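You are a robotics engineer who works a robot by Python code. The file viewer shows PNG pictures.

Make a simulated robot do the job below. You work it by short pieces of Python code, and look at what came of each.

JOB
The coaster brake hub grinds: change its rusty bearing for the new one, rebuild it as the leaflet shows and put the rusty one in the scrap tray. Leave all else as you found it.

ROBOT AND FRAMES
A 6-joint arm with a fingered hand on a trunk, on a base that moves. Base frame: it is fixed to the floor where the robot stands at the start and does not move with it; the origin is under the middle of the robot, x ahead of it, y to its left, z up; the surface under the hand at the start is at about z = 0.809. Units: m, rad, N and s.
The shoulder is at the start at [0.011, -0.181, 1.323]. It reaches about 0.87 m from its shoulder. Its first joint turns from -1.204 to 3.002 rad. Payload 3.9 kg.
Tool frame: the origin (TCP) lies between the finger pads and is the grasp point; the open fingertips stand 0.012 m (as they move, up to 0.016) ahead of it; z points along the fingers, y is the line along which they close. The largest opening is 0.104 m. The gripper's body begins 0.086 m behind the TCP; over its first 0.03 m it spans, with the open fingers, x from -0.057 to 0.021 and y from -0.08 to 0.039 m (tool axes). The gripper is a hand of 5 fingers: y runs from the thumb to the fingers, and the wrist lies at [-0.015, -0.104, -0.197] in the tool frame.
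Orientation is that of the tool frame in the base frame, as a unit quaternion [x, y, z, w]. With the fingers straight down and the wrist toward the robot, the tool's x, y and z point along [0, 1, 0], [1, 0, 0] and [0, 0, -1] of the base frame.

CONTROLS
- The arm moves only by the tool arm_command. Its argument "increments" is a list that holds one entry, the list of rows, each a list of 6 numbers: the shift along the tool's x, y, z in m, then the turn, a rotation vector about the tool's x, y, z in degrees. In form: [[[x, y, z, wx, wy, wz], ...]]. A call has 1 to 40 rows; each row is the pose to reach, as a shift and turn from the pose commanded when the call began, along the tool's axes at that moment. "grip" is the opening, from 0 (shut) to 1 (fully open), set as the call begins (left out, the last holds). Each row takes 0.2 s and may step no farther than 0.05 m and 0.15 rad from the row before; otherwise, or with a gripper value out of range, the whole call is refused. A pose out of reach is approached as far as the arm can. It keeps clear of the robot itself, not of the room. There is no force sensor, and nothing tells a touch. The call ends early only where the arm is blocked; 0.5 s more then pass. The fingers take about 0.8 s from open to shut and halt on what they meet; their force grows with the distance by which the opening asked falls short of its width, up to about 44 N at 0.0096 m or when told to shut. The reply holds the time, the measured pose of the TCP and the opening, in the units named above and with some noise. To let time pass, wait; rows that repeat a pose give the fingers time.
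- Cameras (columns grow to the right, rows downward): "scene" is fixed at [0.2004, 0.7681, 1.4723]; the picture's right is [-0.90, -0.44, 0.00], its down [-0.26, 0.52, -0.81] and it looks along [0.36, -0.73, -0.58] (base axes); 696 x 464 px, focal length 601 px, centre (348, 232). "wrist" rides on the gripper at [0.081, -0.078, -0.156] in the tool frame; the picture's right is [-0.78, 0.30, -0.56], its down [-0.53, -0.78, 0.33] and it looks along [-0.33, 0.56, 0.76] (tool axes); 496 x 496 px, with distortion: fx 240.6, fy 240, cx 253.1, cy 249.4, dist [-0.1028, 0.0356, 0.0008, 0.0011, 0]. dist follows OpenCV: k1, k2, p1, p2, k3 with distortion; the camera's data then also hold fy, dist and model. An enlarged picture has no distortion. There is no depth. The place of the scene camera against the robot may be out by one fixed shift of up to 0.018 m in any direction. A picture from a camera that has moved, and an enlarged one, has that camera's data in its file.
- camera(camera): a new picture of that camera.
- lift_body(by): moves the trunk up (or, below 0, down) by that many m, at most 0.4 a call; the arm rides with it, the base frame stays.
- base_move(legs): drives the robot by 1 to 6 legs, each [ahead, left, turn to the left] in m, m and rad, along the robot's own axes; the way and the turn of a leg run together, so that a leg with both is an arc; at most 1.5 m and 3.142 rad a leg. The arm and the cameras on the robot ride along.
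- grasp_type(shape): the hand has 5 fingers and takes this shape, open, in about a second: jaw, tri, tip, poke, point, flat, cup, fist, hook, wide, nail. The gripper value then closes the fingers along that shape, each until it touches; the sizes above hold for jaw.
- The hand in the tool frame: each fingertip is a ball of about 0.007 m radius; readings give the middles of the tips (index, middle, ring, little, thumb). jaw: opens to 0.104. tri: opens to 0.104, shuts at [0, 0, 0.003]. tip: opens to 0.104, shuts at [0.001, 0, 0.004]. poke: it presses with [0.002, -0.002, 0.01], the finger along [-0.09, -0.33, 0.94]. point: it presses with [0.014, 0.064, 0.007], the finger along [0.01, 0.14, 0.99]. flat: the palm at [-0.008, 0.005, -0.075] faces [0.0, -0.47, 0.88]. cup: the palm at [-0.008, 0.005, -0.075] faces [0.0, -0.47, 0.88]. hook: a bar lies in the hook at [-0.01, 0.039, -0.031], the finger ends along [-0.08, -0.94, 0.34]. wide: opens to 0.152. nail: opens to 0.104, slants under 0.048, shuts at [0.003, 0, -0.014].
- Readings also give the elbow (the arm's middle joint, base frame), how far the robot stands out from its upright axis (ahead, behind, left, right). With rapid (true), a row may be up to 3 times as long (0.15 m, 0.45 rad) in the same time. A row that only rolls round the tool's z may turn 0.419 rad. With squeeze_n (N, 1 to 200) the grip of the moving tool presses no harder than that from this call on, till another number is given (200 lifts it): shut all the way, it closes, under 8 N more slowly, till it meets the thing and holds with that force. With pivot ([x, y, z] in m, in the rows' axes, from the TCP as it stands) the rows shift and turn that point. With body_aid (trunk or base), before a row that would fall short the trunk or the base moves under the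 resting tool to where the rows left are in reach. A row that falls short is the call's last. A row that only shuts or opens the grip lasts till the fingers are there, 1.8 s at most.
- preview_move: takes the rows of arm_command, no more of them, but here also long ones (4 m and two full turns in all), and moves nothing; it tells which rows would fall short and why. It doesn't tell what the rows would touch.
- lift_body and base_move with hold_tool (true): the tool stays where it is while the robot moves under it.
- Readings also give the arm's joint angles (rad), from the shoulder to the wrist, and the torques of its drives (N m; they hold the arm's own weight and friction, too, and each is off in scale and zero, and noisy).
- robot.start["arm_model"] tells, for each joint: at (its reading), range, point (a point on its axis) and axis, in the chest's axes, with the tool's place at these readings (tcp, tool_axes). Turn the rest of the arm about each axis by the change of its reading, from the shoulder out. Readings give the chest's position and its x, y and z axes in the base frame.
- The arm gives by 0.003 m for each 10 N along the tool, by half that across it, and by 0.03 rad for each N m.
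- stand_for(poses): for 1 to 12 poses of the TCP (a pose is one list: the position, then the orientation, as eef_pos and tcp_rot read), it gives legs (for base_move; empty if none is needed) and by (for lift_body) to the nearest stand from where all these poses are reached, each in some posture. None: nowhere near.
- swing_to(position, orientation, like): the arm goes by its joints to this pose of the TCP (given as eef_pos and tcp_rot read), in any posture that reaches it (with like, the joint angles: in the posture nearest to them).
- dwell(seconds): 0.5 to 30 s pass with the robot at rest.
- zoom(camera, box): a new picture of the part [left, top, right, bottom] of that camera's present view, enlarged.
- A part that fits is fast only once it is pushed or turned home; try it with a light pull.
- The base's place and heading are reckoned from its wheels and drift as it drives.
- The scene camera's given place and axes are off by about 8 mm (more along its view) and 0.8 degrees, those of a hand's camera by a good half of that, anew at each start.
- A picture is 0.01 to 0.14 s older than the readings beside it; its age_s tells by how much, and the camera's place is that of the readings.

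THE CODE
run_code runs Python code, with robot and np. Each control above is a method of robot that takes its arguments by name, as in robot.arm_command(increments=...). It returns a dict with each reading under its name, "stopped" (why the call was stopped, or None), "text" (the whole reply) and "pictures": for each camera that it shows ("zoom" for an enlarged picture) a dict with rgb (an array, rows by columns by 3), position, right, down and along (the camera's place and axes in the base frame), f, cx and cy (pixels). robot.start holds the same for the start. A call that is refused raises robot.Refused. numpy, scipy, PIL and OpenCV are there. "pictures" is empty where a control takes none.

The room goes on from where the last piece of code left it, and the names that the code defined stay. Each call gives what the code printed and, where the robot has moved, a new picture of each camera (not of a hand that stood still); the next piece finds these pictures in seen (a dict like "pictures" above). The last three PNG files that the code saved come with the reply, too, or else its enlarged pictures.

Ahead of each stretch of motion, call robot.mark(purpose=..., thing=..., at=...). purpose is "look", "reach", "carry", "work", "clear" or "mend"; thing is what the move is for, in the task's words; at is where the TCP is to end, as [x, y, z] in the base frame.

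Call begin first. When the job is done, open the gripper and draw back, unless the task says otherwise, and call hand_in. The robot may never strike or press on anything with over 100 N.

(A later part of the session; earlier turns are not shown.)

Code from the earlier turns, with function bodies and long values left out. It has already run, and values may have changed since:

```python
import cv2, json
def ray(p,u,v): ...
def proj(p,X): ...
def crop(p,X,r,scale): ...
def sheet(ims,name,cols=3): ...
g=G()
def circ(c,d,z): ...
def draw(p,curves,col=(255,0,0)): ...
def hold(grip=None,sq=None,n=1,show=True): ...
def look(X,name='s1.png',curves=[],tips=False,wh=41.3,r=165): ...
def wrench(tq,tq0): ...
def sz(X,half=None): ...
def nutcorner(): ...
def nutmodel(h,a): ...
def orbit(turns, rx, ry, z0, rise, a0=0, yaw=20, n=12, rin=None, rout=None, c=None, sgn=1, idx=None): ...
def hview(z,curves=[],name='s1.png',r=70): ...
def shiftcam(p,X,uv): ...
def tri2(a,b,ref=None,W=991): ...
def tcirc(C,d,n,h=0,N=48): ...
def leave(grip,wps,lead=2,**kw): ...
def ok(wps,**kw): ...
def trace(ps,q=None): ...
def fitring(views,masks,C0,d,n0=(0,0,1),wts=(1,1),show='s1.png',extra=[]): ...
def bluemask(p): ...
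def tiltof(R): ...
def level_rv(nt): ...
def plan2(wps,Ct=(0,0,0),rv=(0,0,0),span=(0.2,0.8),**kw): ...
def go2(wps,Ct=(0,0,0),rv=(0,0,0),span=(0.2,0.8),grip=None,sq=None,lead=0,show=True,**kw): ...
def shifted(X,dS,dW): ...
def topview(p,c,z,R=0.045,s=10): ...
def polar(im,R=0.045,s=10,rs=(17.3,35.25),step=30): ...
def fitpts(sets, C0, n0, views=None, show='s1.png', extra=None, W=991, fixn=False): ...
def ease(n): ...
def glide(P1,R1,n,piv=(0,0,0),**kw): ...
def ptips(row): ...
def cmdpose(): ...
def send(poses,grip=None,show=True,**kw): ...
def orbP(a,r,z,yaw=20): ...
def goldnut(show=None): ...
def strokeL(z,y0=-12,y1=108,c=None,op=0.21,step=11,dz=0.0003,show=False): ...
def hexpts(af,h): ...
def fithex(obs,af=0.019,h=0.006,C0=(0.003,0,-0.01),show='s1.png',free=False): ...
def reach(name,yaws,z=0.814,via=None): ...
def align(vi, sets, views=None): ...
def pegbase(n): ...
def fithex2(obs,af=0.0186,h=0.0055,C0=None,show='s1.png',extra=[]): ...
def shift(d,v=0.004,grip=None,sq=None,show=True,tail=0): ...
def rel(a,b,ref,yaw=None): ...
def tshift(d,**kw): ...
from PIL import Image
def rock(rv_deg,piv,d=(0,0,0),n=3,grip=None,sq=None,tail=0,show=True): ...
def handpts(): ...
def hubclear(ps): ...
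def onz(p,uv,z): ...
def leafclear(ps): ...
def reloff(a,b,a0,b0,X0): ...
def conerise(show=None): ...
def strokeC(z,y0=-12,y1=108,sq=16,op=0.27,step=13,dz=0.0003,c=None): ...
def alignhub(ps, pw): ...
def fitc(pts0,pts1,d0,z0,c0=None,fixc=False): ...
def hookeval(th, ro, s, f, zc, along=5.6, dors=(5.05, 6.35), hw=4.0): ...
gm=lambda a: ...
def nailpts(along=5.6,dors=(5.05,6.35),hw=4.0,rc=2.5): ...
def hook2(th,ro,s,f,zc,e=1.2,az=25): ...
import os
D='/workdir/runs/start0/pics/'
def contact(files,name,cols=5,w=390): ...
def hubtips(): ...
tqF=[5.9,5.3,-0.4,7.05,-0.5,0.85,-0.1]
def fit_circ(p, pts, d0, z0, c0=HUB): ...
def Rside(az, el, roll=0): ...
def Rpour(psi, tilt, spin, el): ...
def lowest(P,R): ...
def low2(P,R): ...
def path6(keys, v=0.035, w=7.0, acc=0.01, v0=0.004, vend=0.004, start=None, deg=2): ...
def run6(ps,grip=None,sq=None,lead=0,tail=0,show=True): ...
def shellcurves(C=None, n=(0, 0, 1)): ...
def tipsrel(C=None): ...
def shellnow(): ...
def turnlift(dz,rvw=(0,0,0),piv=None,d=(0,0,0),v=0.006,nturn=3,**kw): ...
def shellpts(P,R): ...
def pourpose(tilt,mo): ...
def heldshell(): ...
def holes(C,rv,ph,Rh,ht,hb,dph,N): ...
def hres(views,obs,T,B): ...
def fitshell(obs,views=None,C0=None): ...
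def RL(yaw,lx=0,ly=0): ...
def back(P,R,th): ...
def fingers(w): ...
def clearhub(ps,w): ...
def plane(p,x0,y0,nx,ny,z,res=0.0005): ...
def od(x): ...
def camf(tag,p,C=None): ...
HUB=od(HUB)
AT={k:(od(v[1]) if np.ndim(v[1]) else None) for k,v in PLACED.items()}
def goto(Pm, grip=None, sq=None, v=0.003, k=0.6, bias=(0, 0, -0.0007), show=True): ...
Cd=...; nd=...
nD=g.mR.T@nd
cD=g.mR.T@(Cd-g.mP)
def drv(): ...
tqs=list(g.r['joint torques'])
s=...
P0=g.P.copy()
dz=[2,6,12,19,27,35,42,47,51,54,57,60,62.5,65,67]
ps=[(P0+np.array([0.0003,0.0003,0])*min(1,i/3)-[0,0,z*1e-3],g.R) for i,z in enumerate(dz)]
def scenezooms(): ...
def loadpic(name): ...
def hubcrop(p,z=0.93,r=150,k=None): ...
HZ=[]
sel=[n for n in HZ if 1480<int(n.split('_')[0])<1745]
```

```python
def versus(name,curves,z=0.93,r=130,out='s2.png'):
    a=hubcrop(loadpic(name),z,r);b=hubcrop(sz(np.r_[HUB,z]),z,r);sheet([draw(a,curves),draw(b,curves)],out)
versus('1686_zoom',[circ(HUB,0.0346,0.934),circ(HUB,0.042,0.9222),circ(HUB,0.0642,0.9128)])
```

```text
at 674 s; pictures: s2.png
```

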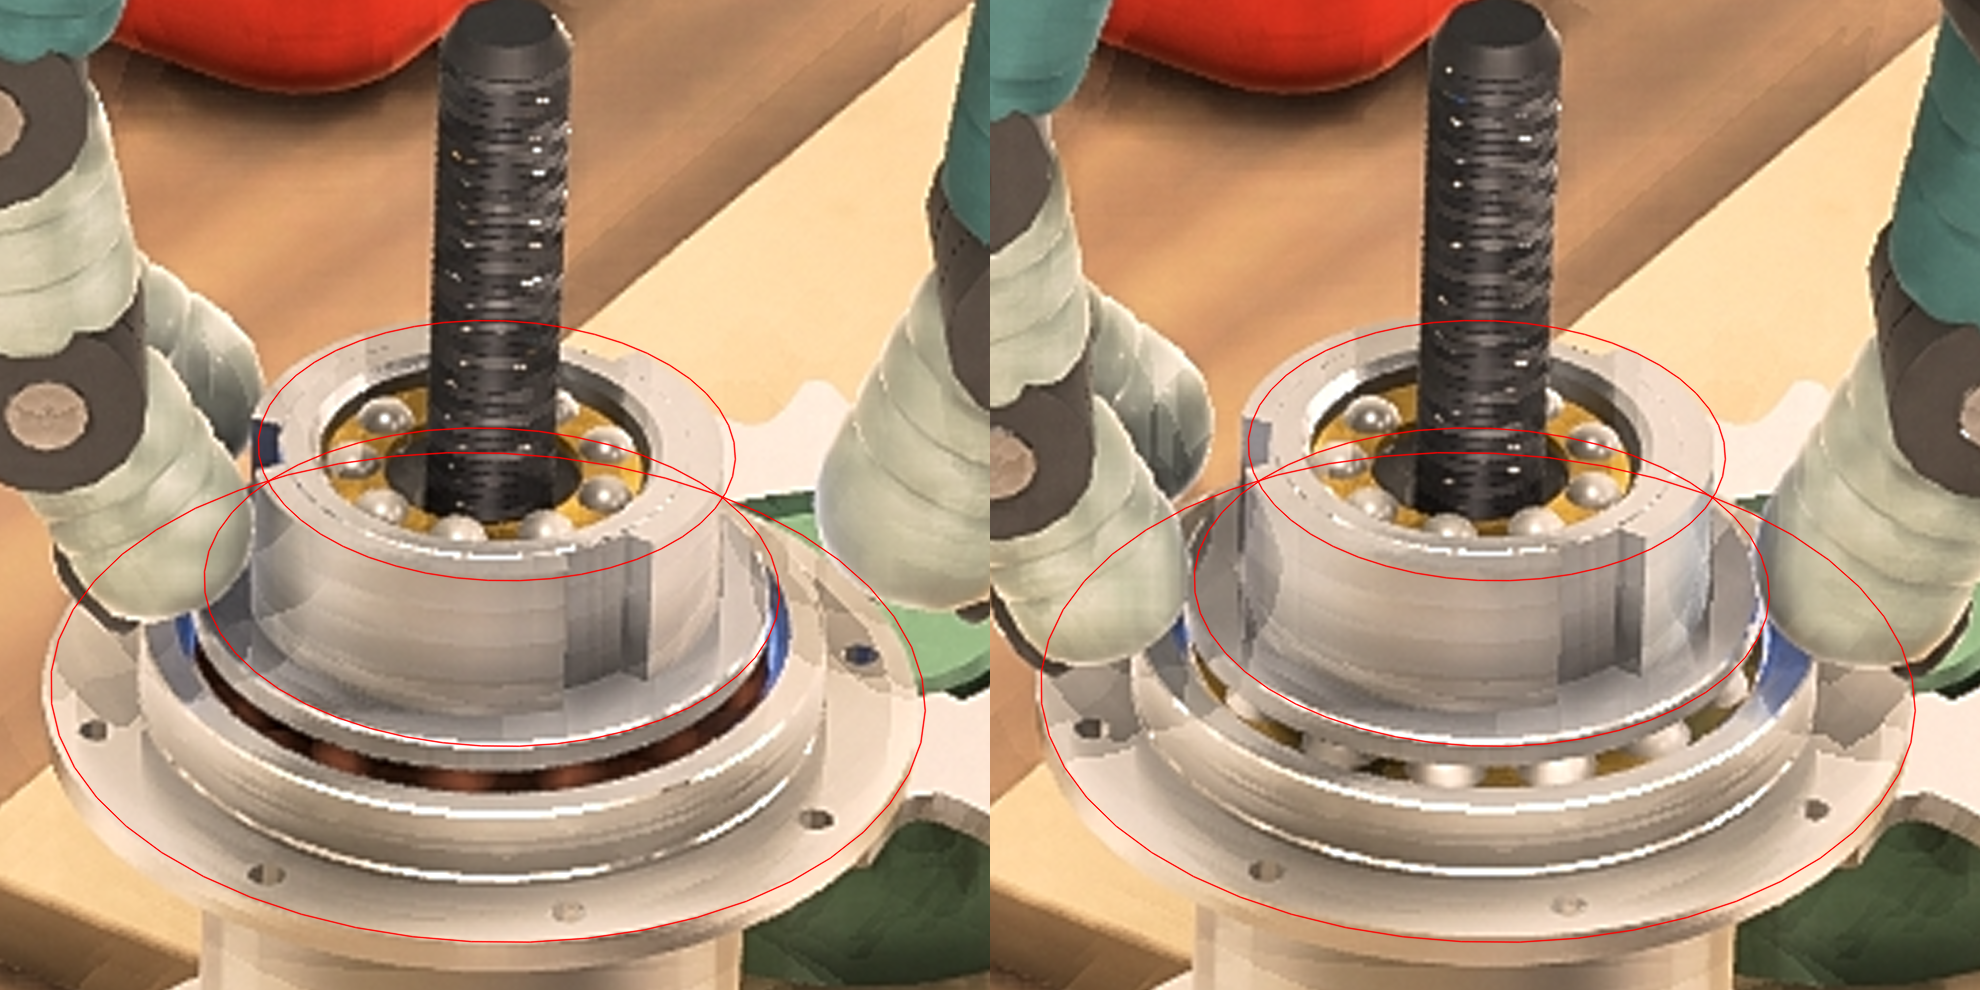

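```python
Pc_=AT['cone11'];print(Pc_)
ps=plan2([(*g.P[:2],0.985,22),(0.55,0.10,0.985,48),(*Pc_[:2],0.90,68),(*Pc_[:2],0.8445,68,0.012)],blend=0.03,vend=0.003)
print(len(ps),trace(ps)[:3],leafclear(ps),clearhub(ps,0.036))
robot.mark(purpose='reach',thing='cone',at=Pc_.round(4).tolist())
run6(ps,grip=0.33,sq=9)
look(np.r_[Pc_[:2],0.83],'s1.png',r=170,wh=45)
```

```text
[0.6044 0.2697 0.8341]
17 (np.float64(3.8912514477592794e-05), np.float64(0.1666424663294921), np.float64(1.149760063864671)) 24 [  9.  11.   7.  11.  30.  51.  73.  96. 116. 132. 149. 155. 154. 149. 141. 134. 129.]
t 677.8  pos [0.6042 0.272  0.8442] yaw 68.0 err [-0.2  2.2 -0.3] [0.08 0.14 0.02] w 0.0344 tq [12.32, -4.89, 7.62, -0.09, 0.44, -0.06] tips [[8.9, 24.0, 3.4], [-8.9, 24.0, 4.0], [-0.3, -24.3, 2.4]]
at 678 s; pictures: scene, wrist, s1.png
```

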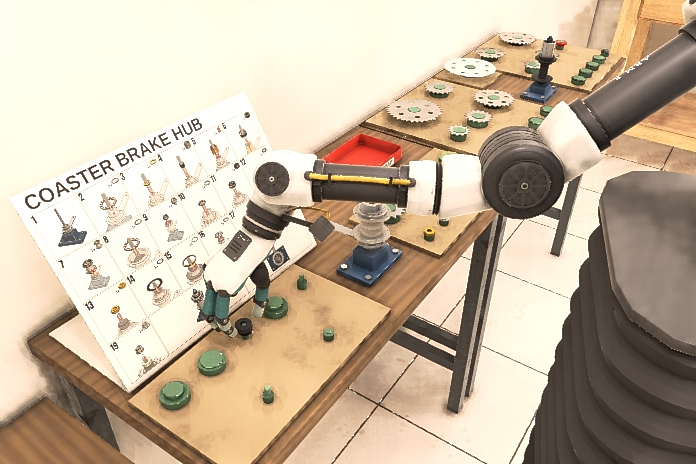

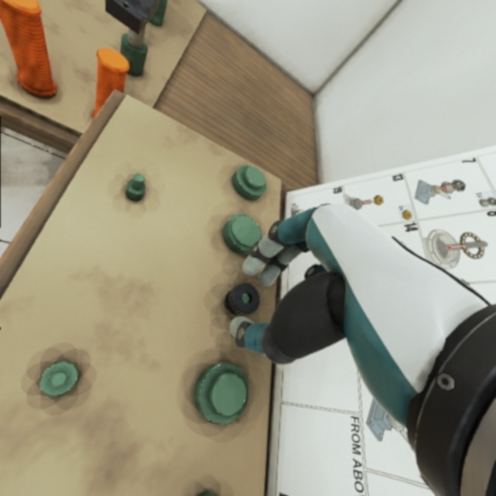

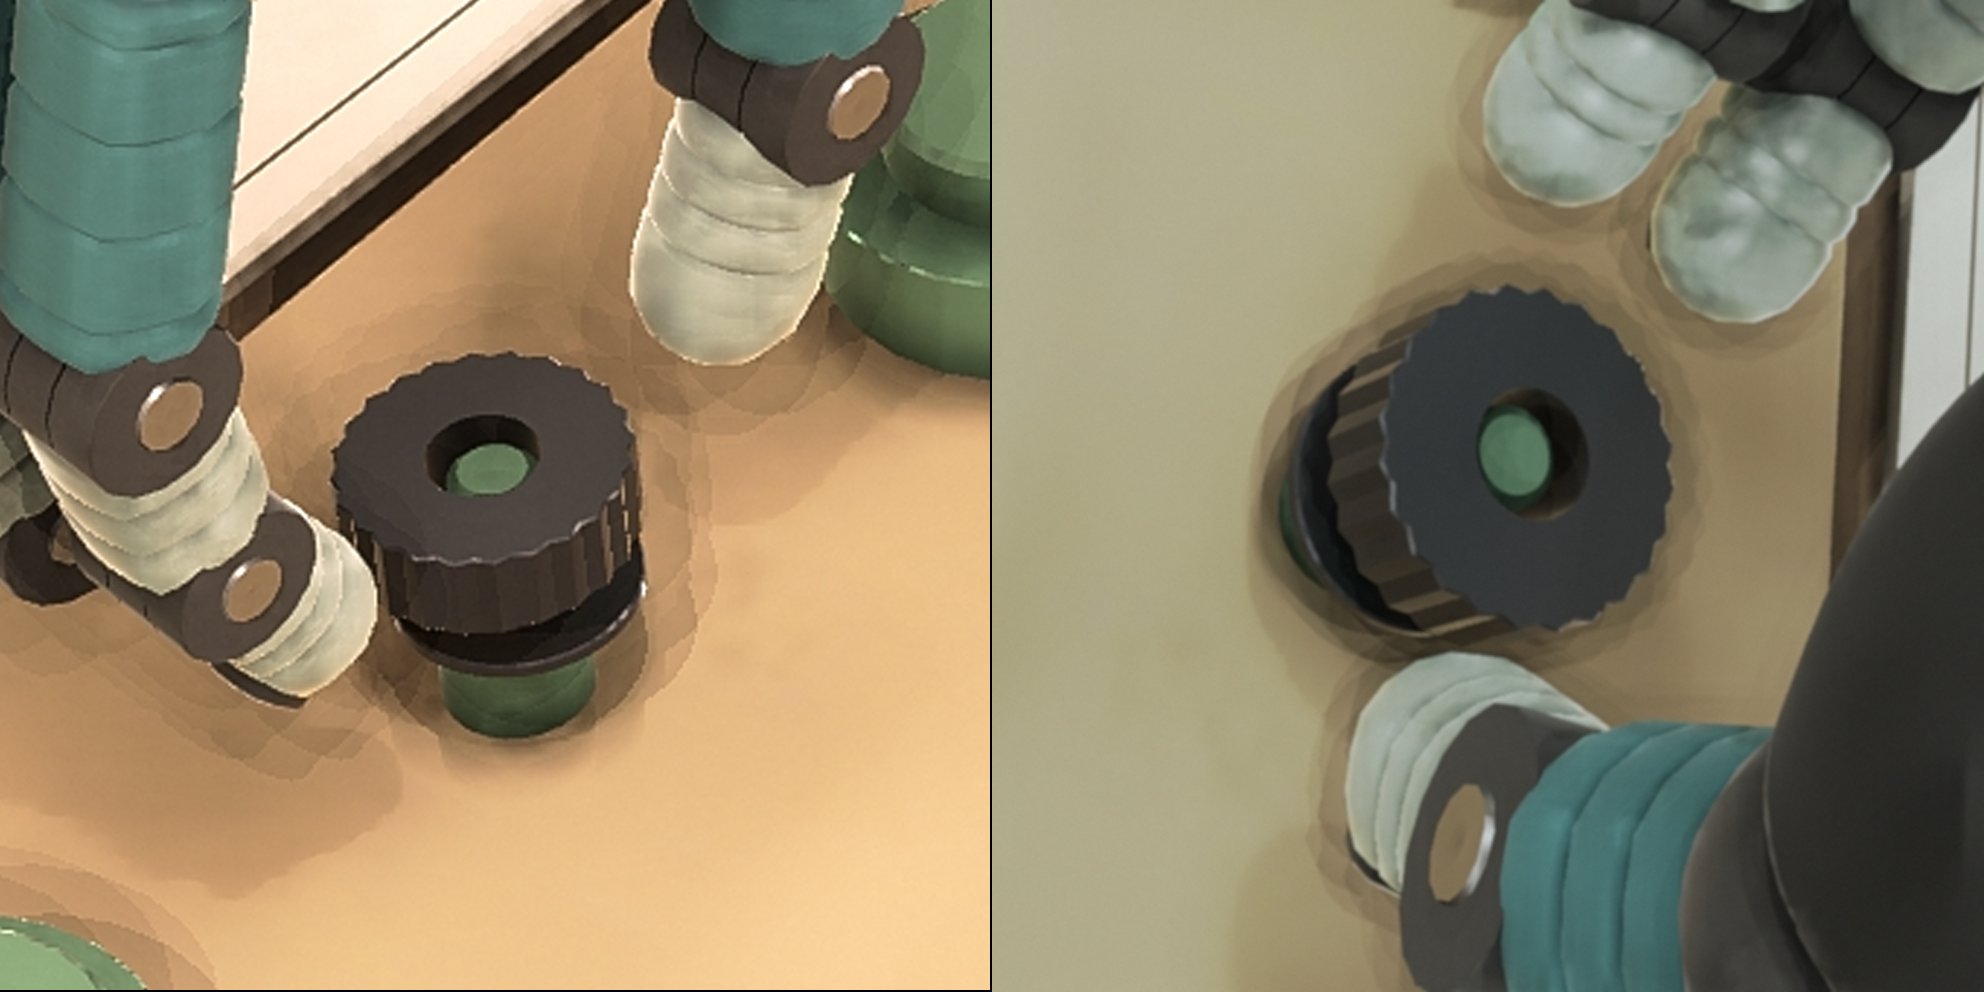

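```python
X,res,_,_=tri2((483,456),(1532,455));print(X,res,(g.mR.T@(X-g.mP)*1e3).round(1),onz(g.views[1],(1532-991,455),0.8355))
Xc=np.r_[onz(g.views[1],(1532-991,455),0.8355)[:2]*0.5+X[:2]*0.5,0.8355]
Pm=Xc-g.R@np.array([-0.0002,0.0006,0.0]);print(Pm)
robot.mark(purpose='reach',thing='cone',at=Pm.round(4).tolist())
goto(Pm,grip=0.29)
e=(g.mP-Pm)*1e3;print(e.round(1))
if np.abs(e[:2]).max()<1.6 and abs(e[2])<1.5:
    hold(0,9,n=1)
    tipsrel(Xc)
look(np.r_[Pc_[:2],0.83],'s1.png',r=170,wh=45)
```

```text
[0.6043 0.271  0.8359] [0.17 0.17] [-0.4 -0.9  8.3] [0.6047 0.2711 0.8355]
[0.6041 0.2706 0.8355]
t 679.0  pos [0.6037 0.2701 0.835 ] yaw 68.1 err [-0.5  0.8  0.2] [0.02 0.17 0.12] w 0.0289 tq [12.58, -3.77, 7.53, -0.03, 0.58, -0.07] tips [[8.3, 22.1, 4.1], [-8.8, 22.0, 4.4], [-0.2, -22.7, 2.7]]
[-0.4 -0.5 -0.5]
t 680.4  pos [0.6034 0.2701 0.8346] yaw 68.1 err [-0.8  0.8 -0.2] [0.02 0.19 0.11] w 0.0181 tq [13.41, -3.94, 7.56, -0.05, 0.51, -0.06] tips [[8.3, 14.3, 4.1], [-8.6, 16.7, 4.8], [0.3, -16.7, 3.4]]
tips rel [[-3.5, 15.4, -5.0], [13.1, 11.3, -5.8], [19.0, -17.2, 60.1], [29.8, -21.4, 65.8], [-7.6, -16.4, -4.3]]
at 680 s; pictures: scene, wrist, s1.png
```

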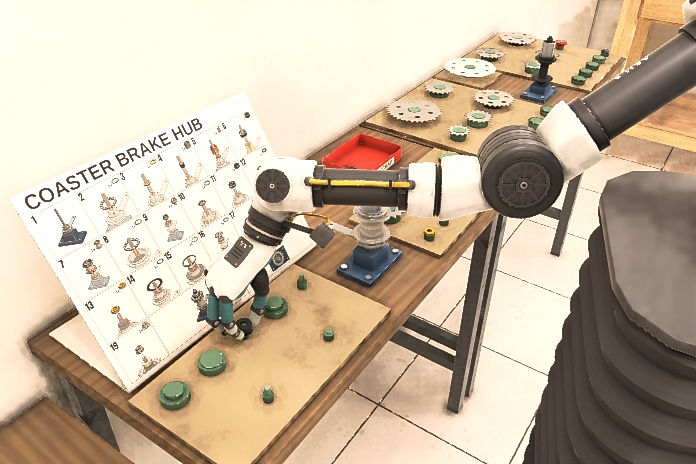

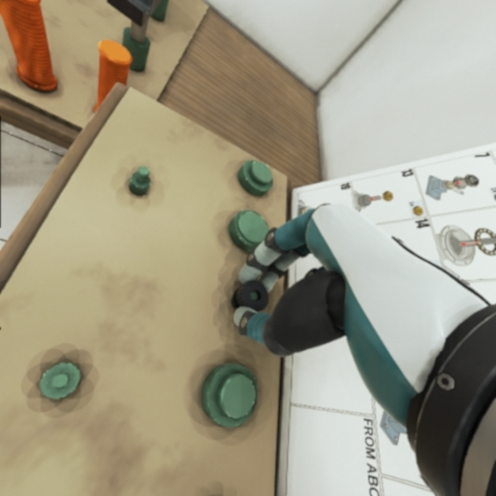

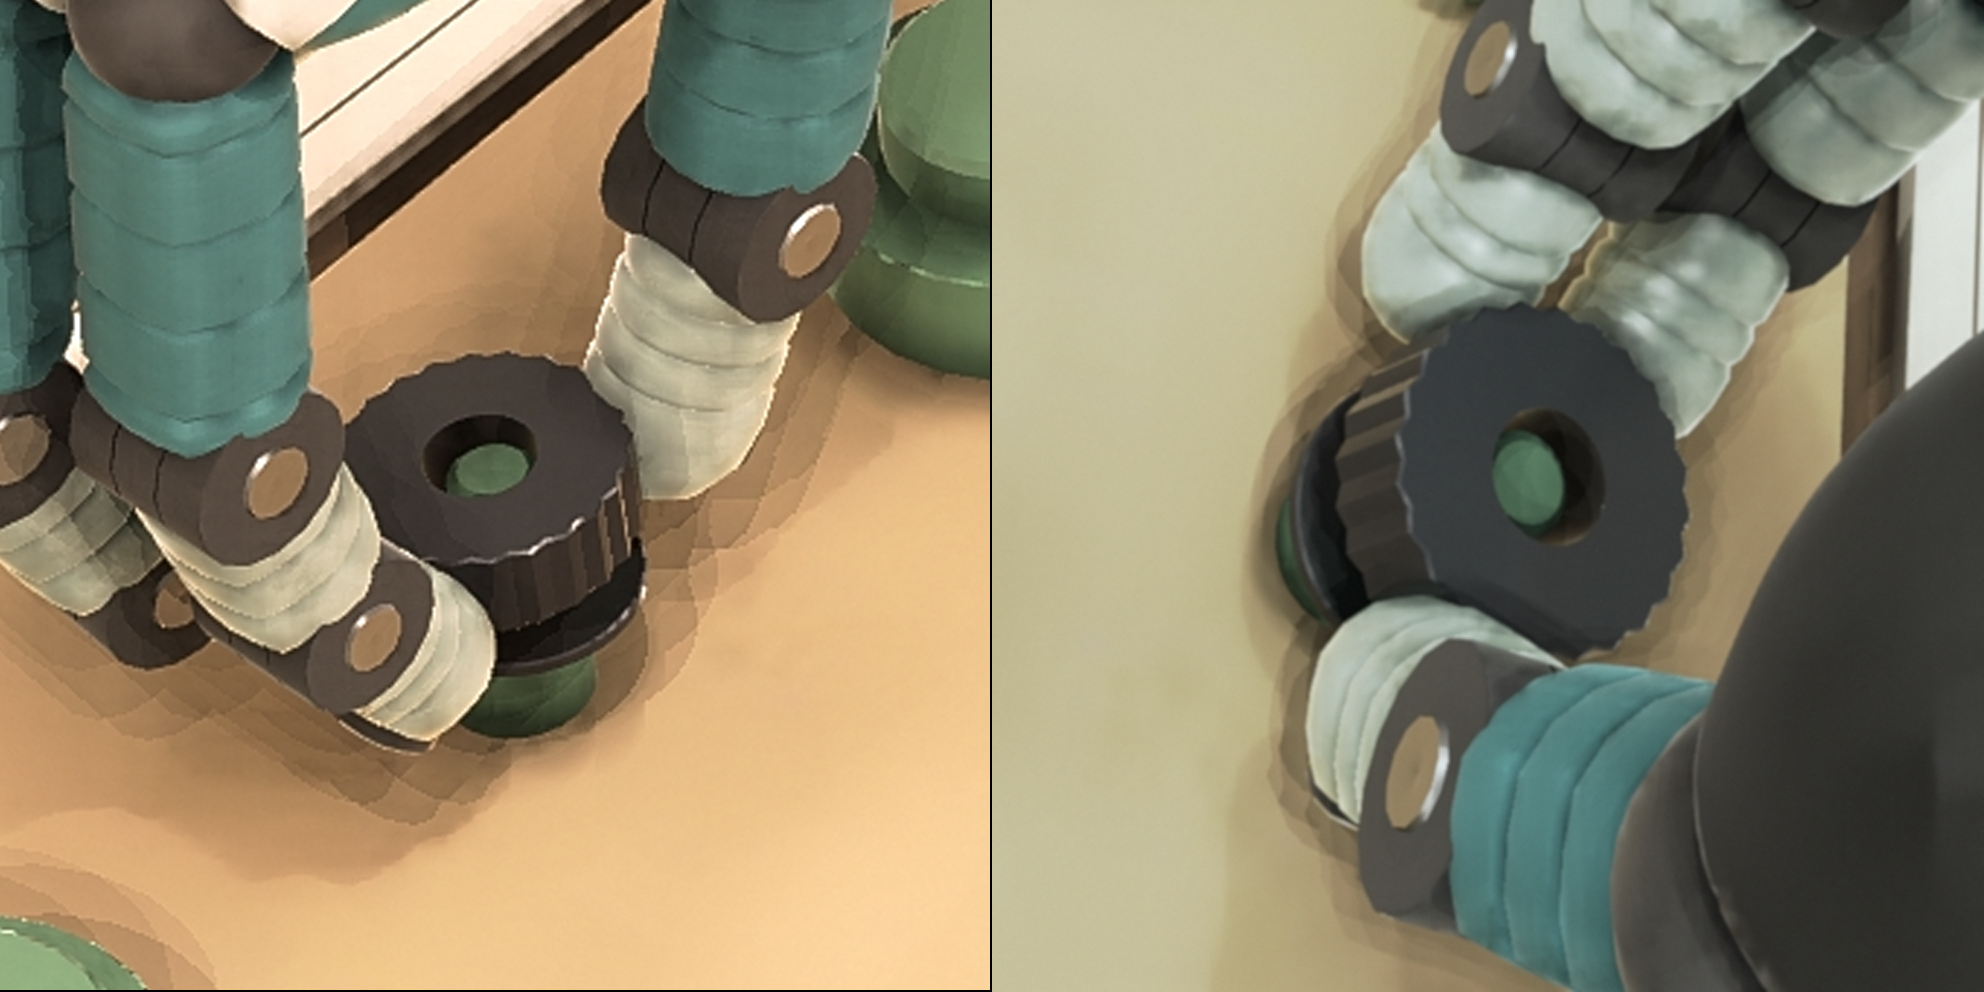

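```python
CC=np.array([0.0,0.0003,-0.001])
c0=g.P+g.R@CC
ps=plan2([(*c0[:2],0.856,68,0.007),(*c0[:2],0.92,68),(0.545,0.10,1.005,66),(*HUB,1.003,65,0.02),(*HUB,0.9885,65,0.005)],CC,blend=0.03,vend=0.002)
print(len(ps),trace(ps)[:3],leafclear(ps),[(round(np.linalg.norm(P[:2]-HUB)*1e3),round((P[2]-0.013-0.970)*1e3)) for P,R in ps])
robot.mark(purpose='carry',thing='cone',at=ps[-1][0].round(4).tolist())
run6(ps)
look(np.r_[HUB,0.975],'s1.png',r=170,wh=50)
```

```text
19 (np.float64(9.69568614928201e-05), np.float64(0.17113624760274204), np.float64(1.1558484363928718)) 23 [(271, -142), (271, -135), (271, -128), (271, -115), (271, -91), (256, -59), (222, -41), (187, -24), (152, -8), (118, 8), (93, 17), (74, 20), (54, 20), (35, 20), (15, 19), (3, 18), (0, 14), (0, 9), (0, 5)]
t 684.6  pos [0.509  0.0139 0.9877] yaw 65.4 err [-2.5 -0.6  0.2] [-0.04  0.09  0.36] w 0.0178 tq [7.68, 9.62, 6.45, -0.05, 0.88, -0.07] tips [[8.3, 14.3, 4.1], [-8.1, 16.6, 4.1], [0.3, -16.7, 3.4]]
at 685 s; pictures: scene, wrist, s1.png
```

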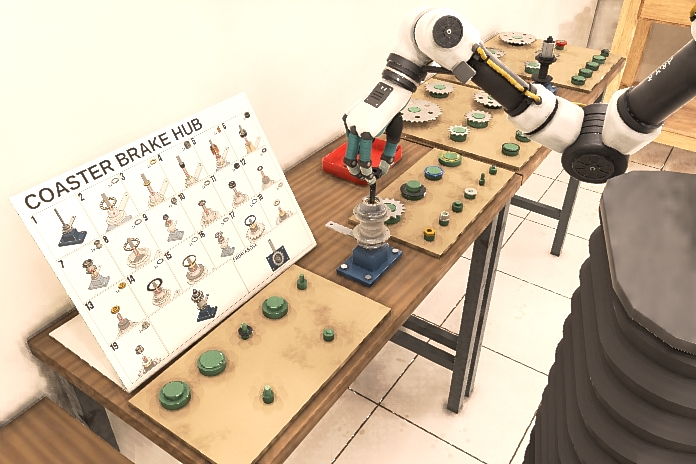

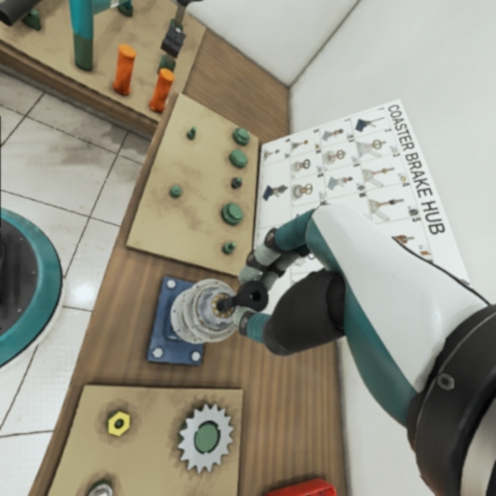

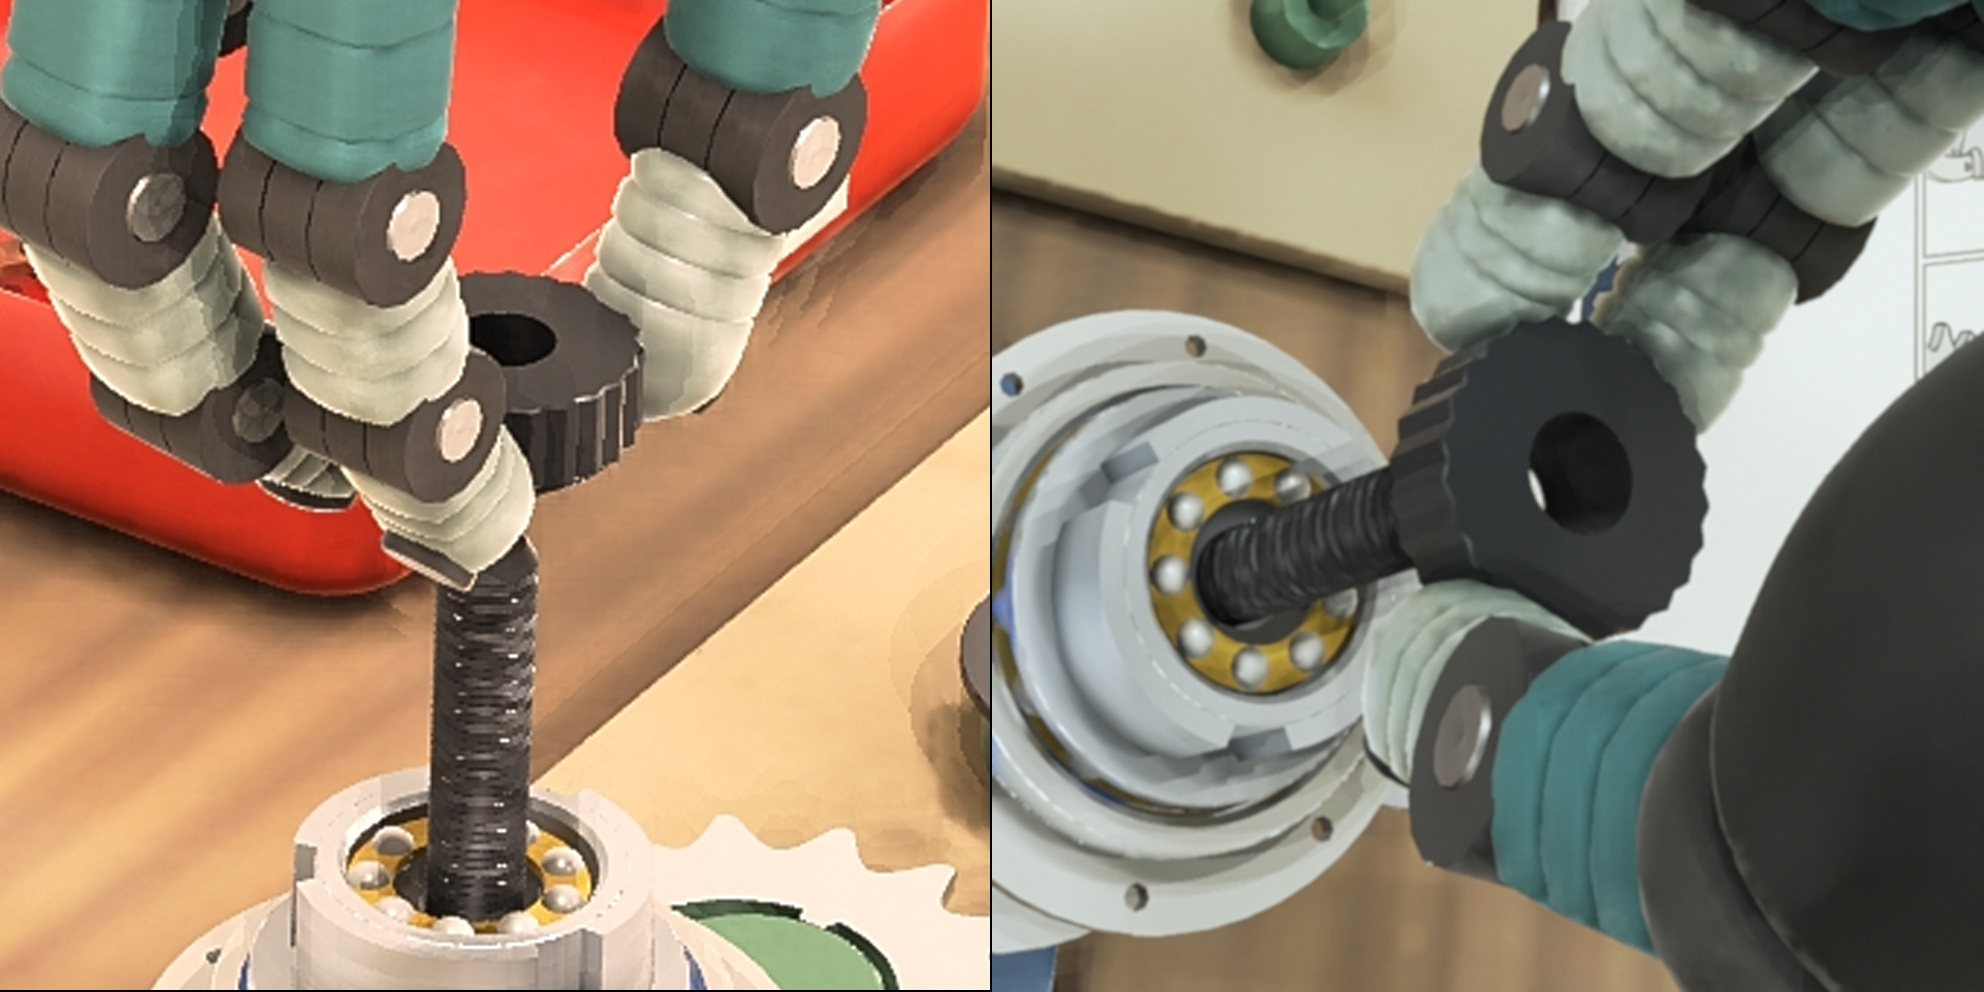

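```python
def alignline(vi,pts):
    p=dict(g.views[vi]);u=proj(p,np.array([[*HUB,0.93],[*HUB,0.97]]));t=(u[1]-u[0])/np.linalg.norm(u[1]-u[0]);nn=np.array([-t[1],t[0]])
    d=np.mean([(np.array(q)-[991*vi,0]-u[0])@nn for q in pts]);p['cx']+=d*nn[0];p['cy']+=d*nn[1];g.views[vi]=p;print('view',vi,'line shift %.1f'%d)
def offaxle(a,b,z):
    # lateral offset of a point seen at a (scene) and b (wrist) from the axle's line, from the two sight planes only
    A=[];B=[]
    for vi,q in((0,a),(1,b)):
        o,d=ray(g.views[vi],q[0]-991*vi,q[1]);nn=np.array([-d[1],d[0]]);nn/=np.linalg.norm(nn);A.append(nn);B.append(nn@(o[:2]-HUB))
    return np.linalg.solve(np.array(A),np.array(B))*1e3
alignline(0,[(487,600),(479,850)]);alignline(1,[(1388,521),(1290,553)])
print(offaxle((504,339),(1581,473),0.988),(tri2((504,339),(1581,473))[0]-np.r_[HUB,0.97])*1e3)
Cc_,nc_,rms=fitpts([(0,0.026,0,[(470,274),(520,273),(580,288),(625,318),(642,350),(625,380),(570,402),(515,408)]),(1,0.026,0,[(1447,470),(1455,410),(1500,345),(1560,320),(1630,340),(1685,410),(1707,480),(1695,560),(1645,625)]),(0,0.0094,0,[(470,318),(505,314),(556,338),(510,365)]),(1,0.0094,0,[(1529,465),(1575,411),(1632,480),(1590,534)])],g.mP+g.mR@CC,(0,0,1),show='s2.png')
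print((Cc_-np.r_[HUB,0.97])*1e3,np.degrees(nc_[:2]),rms,(Cc_-nc_*0.014-np.r_[HUB,0.97])*1e3)
```

```text
view 0 line shift -3.3
view 1 line shift -4.8
[ 0.1792 -1.8934] [-0.1274 -2.1402 20.072 ]
[-0.2205 -2.3311 20.0296] [ 3.1574 -1.032 ] 0.4793781614876358 [-0.992  -2.079   6.0532]
at 685 s; pictures: s2.png
```

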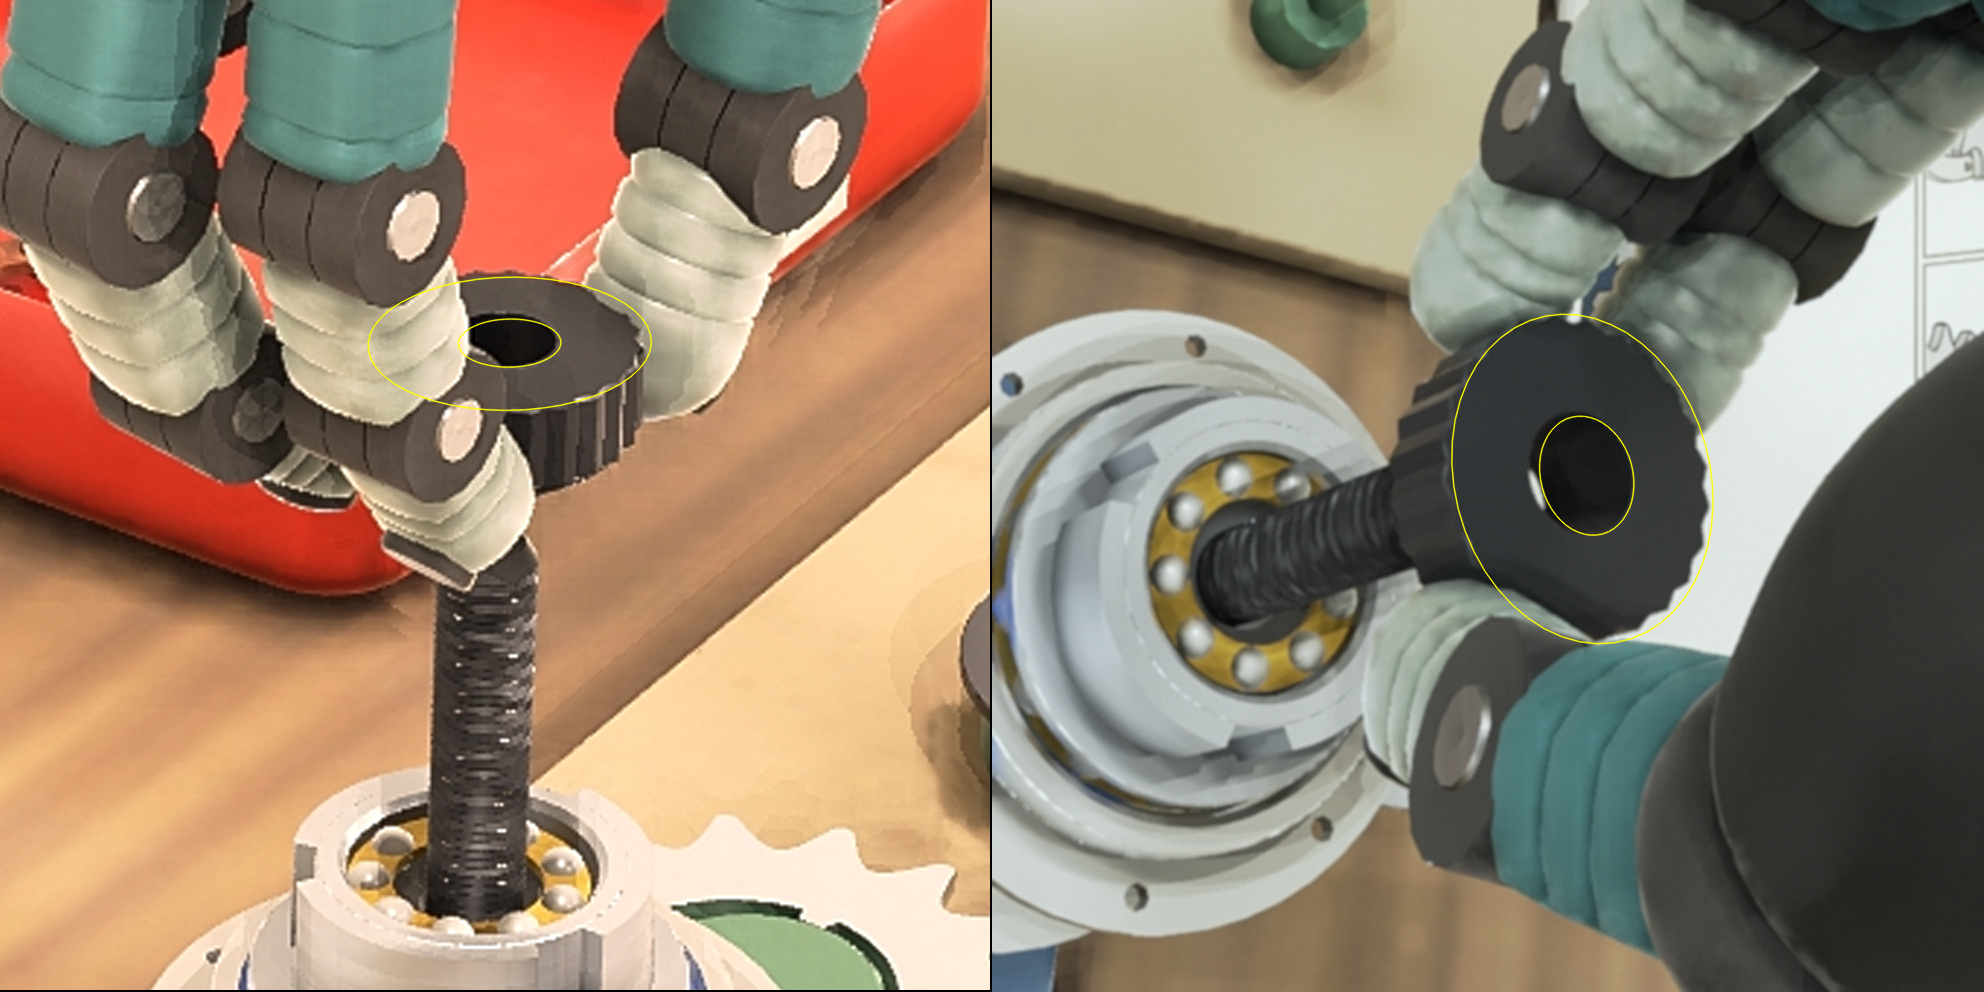

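```python
Cc_=np.r_[HUB+np.array([0.0001,-0.0019]),0.9893];nc_=np.array([0.04,-0.012,1.]);nc_/=np.linalg.norm(nc_)
nD=g.mR.T@nc_;cD=g.mR.T@(Cc_-g.mP)
def part(L):
    C=g.mP+g.mR@cD;n=g.mR@nD;s=((C-n*L)-np.r_[HUB,0.970])*1e3;print('top',((C[:2]-HUB)*1e3).round(1),round(C[2],4),'bottom',s.round(1),'n',np.degrees(n[:2]).round(1));return s
robot.mark(purpose='carry',thing='cone',at=[*HUB.round(4),0.948])
turnlift(-0.0035,np.degrees(np.cross(nc_,[0,0,1.])),piv=Cc_+(g.P-g.mP),d=[-0.0005,0.0012,0],nturn=3)
s=part(0.014);tqs=list(g.r['joint torques'])
if np.hypot(*s[:2])<1.3:
    turnlift(-0.010,d=[-s[0]*6e-4,-s[1]*6e-4,0],v=0.002,nturn=2);s=part(0.014);print(wrench(g.r['joint torques'],tqs))
look(np.r_[HUB,0.97],'s1.png',r=170,wh=50)
```

```text
t 685.7  pos [0.5107 0.016  0.9827] yaw 65.3 err [-0.4  0.3 -1.2] [0.07 0.14 0.31] w 0.0169 tq [7.36, 8.11, 5.69, -0.24, 0.71, -0.15] tips [[8.3, 14.3, 4.1], [-8.5, 15.9, 4.2], [1.4, -17.7, 2.4]]
top [1.7 0.2] 0.9844 bottom [1.7 0.2 0.4] n [ 0.  -0.1]
at 686 s; pictures: scene, wrist, s1.png
```

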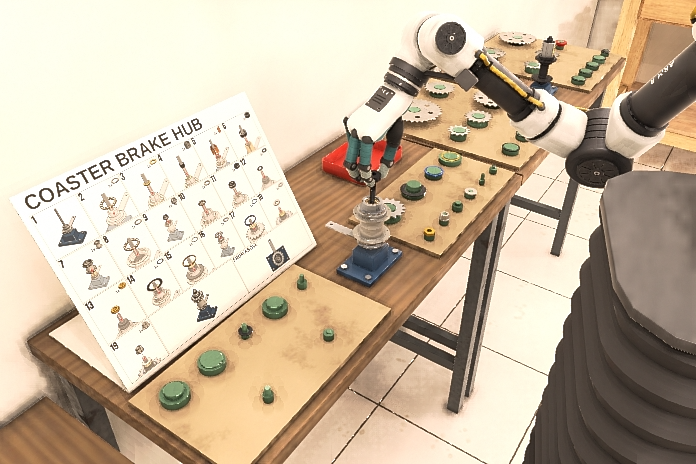

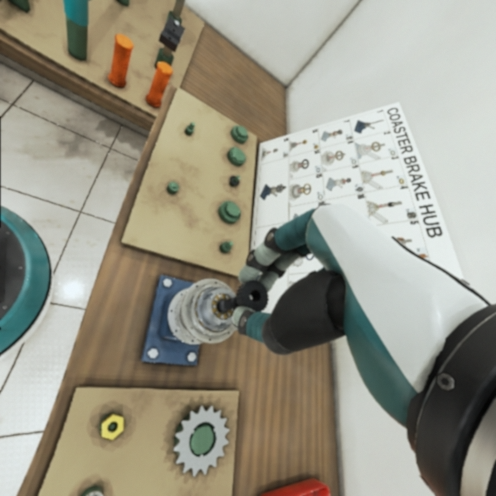

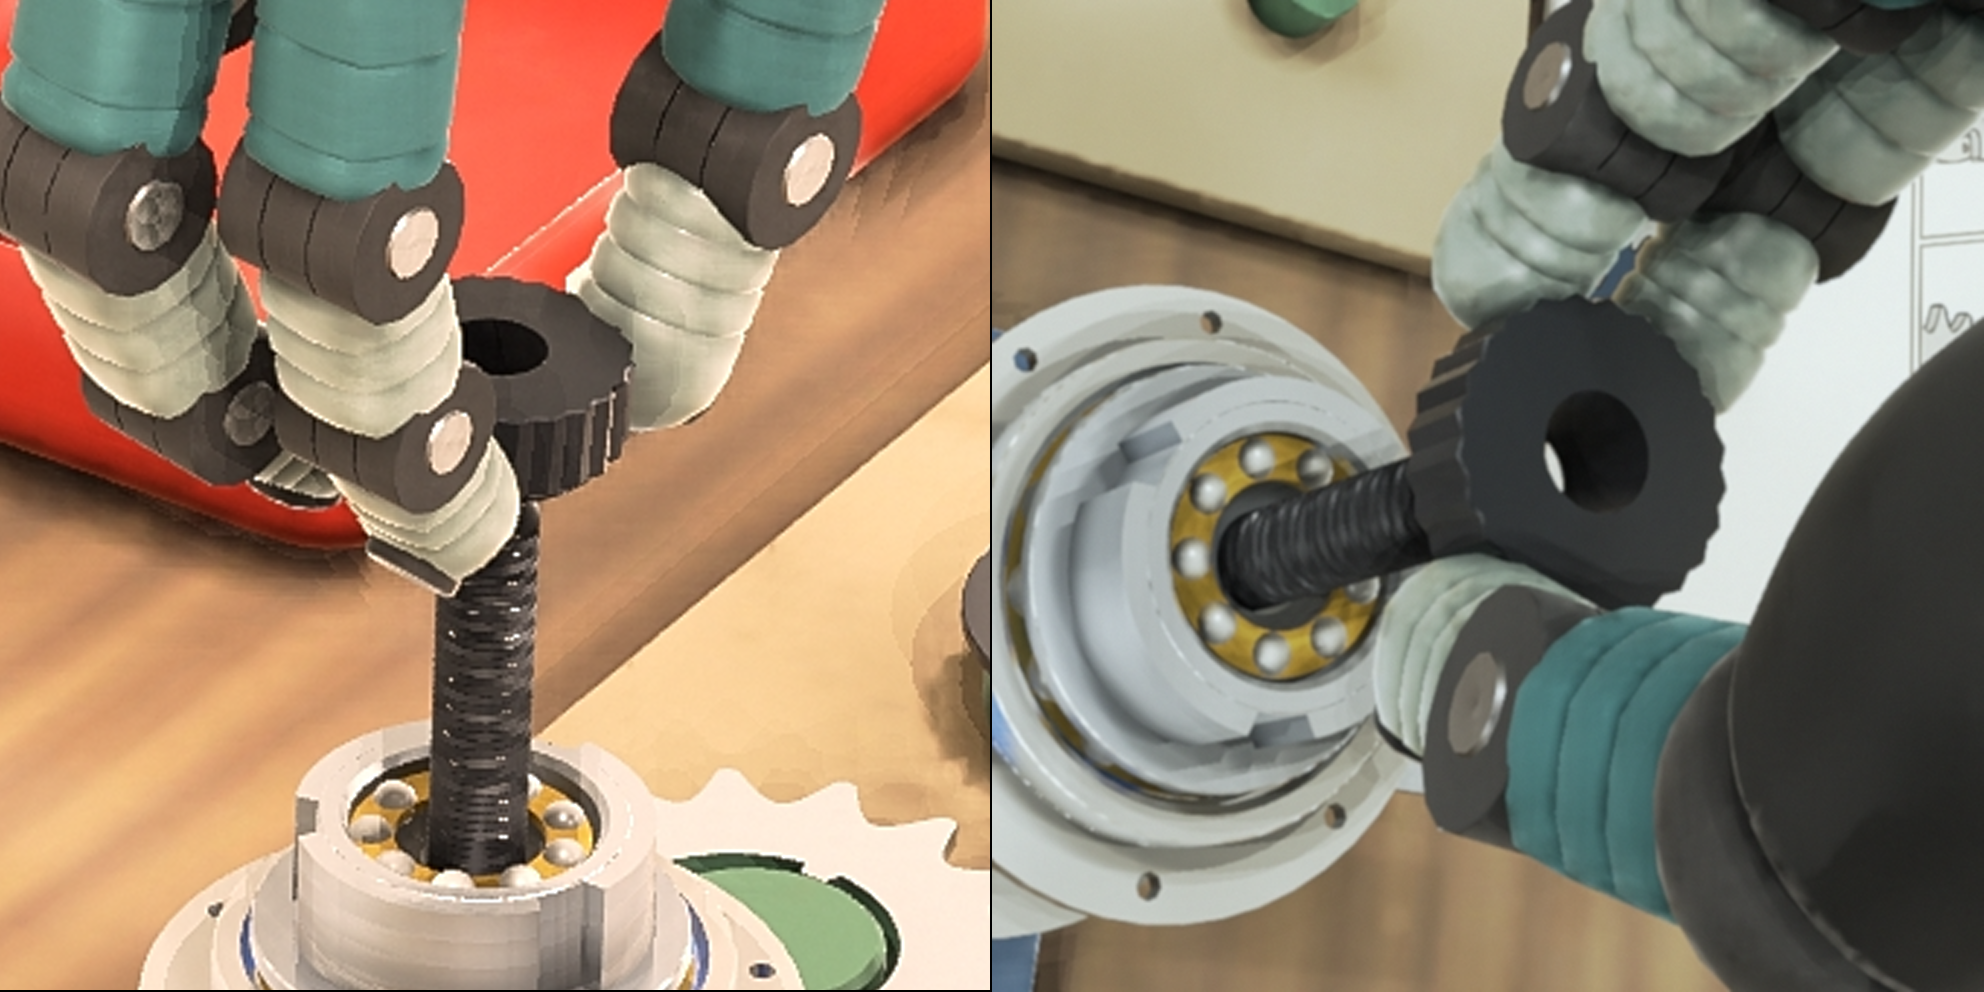

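```python
alignline(0,[(487,600),(480,830)]);alignline(1,[(1410,511),(1310,541)])
o=offaxle((495,346),(1597,451),0.984);print(o)
if np.hypot(*o)<1.6:
    turnlift(-0.011,d=[-o[0]*7e-4,-o[1]*7e-4,0],v=0.002,nturn=2);s=part(0.014);print(wrench(g.r['joint torques'],tqs))
    look(np.r_[HUB,0.965],'s1.png',r=170,wh=50)
```

```text
view 0 line shift -3.2
view 1 line shift -1.8
[0.2087 0.0863]
t 687.1  pos [0.5094 0.0161 0.9714] yaw 65.3 err [-1.5  0.5 -1.5] [0.07 0.35 0.25] w 0.0174 tq [7.0, 7.98, 6.57, -0.13, 0.78, -0.05] tips [[8.3, 14.3, 4.1], [-8.0, 16.6, 3.8], [0.4, -16.5, 2.7]]
top [0.4 0.3] 0.9731 bottom [  0.3   0.3 -10.9] n [ 0.3 -0.1]
[-0.7225  0.3325  1.5645 -0.0769]
at 687 s; pictures: scene, wrist, s1.png
```

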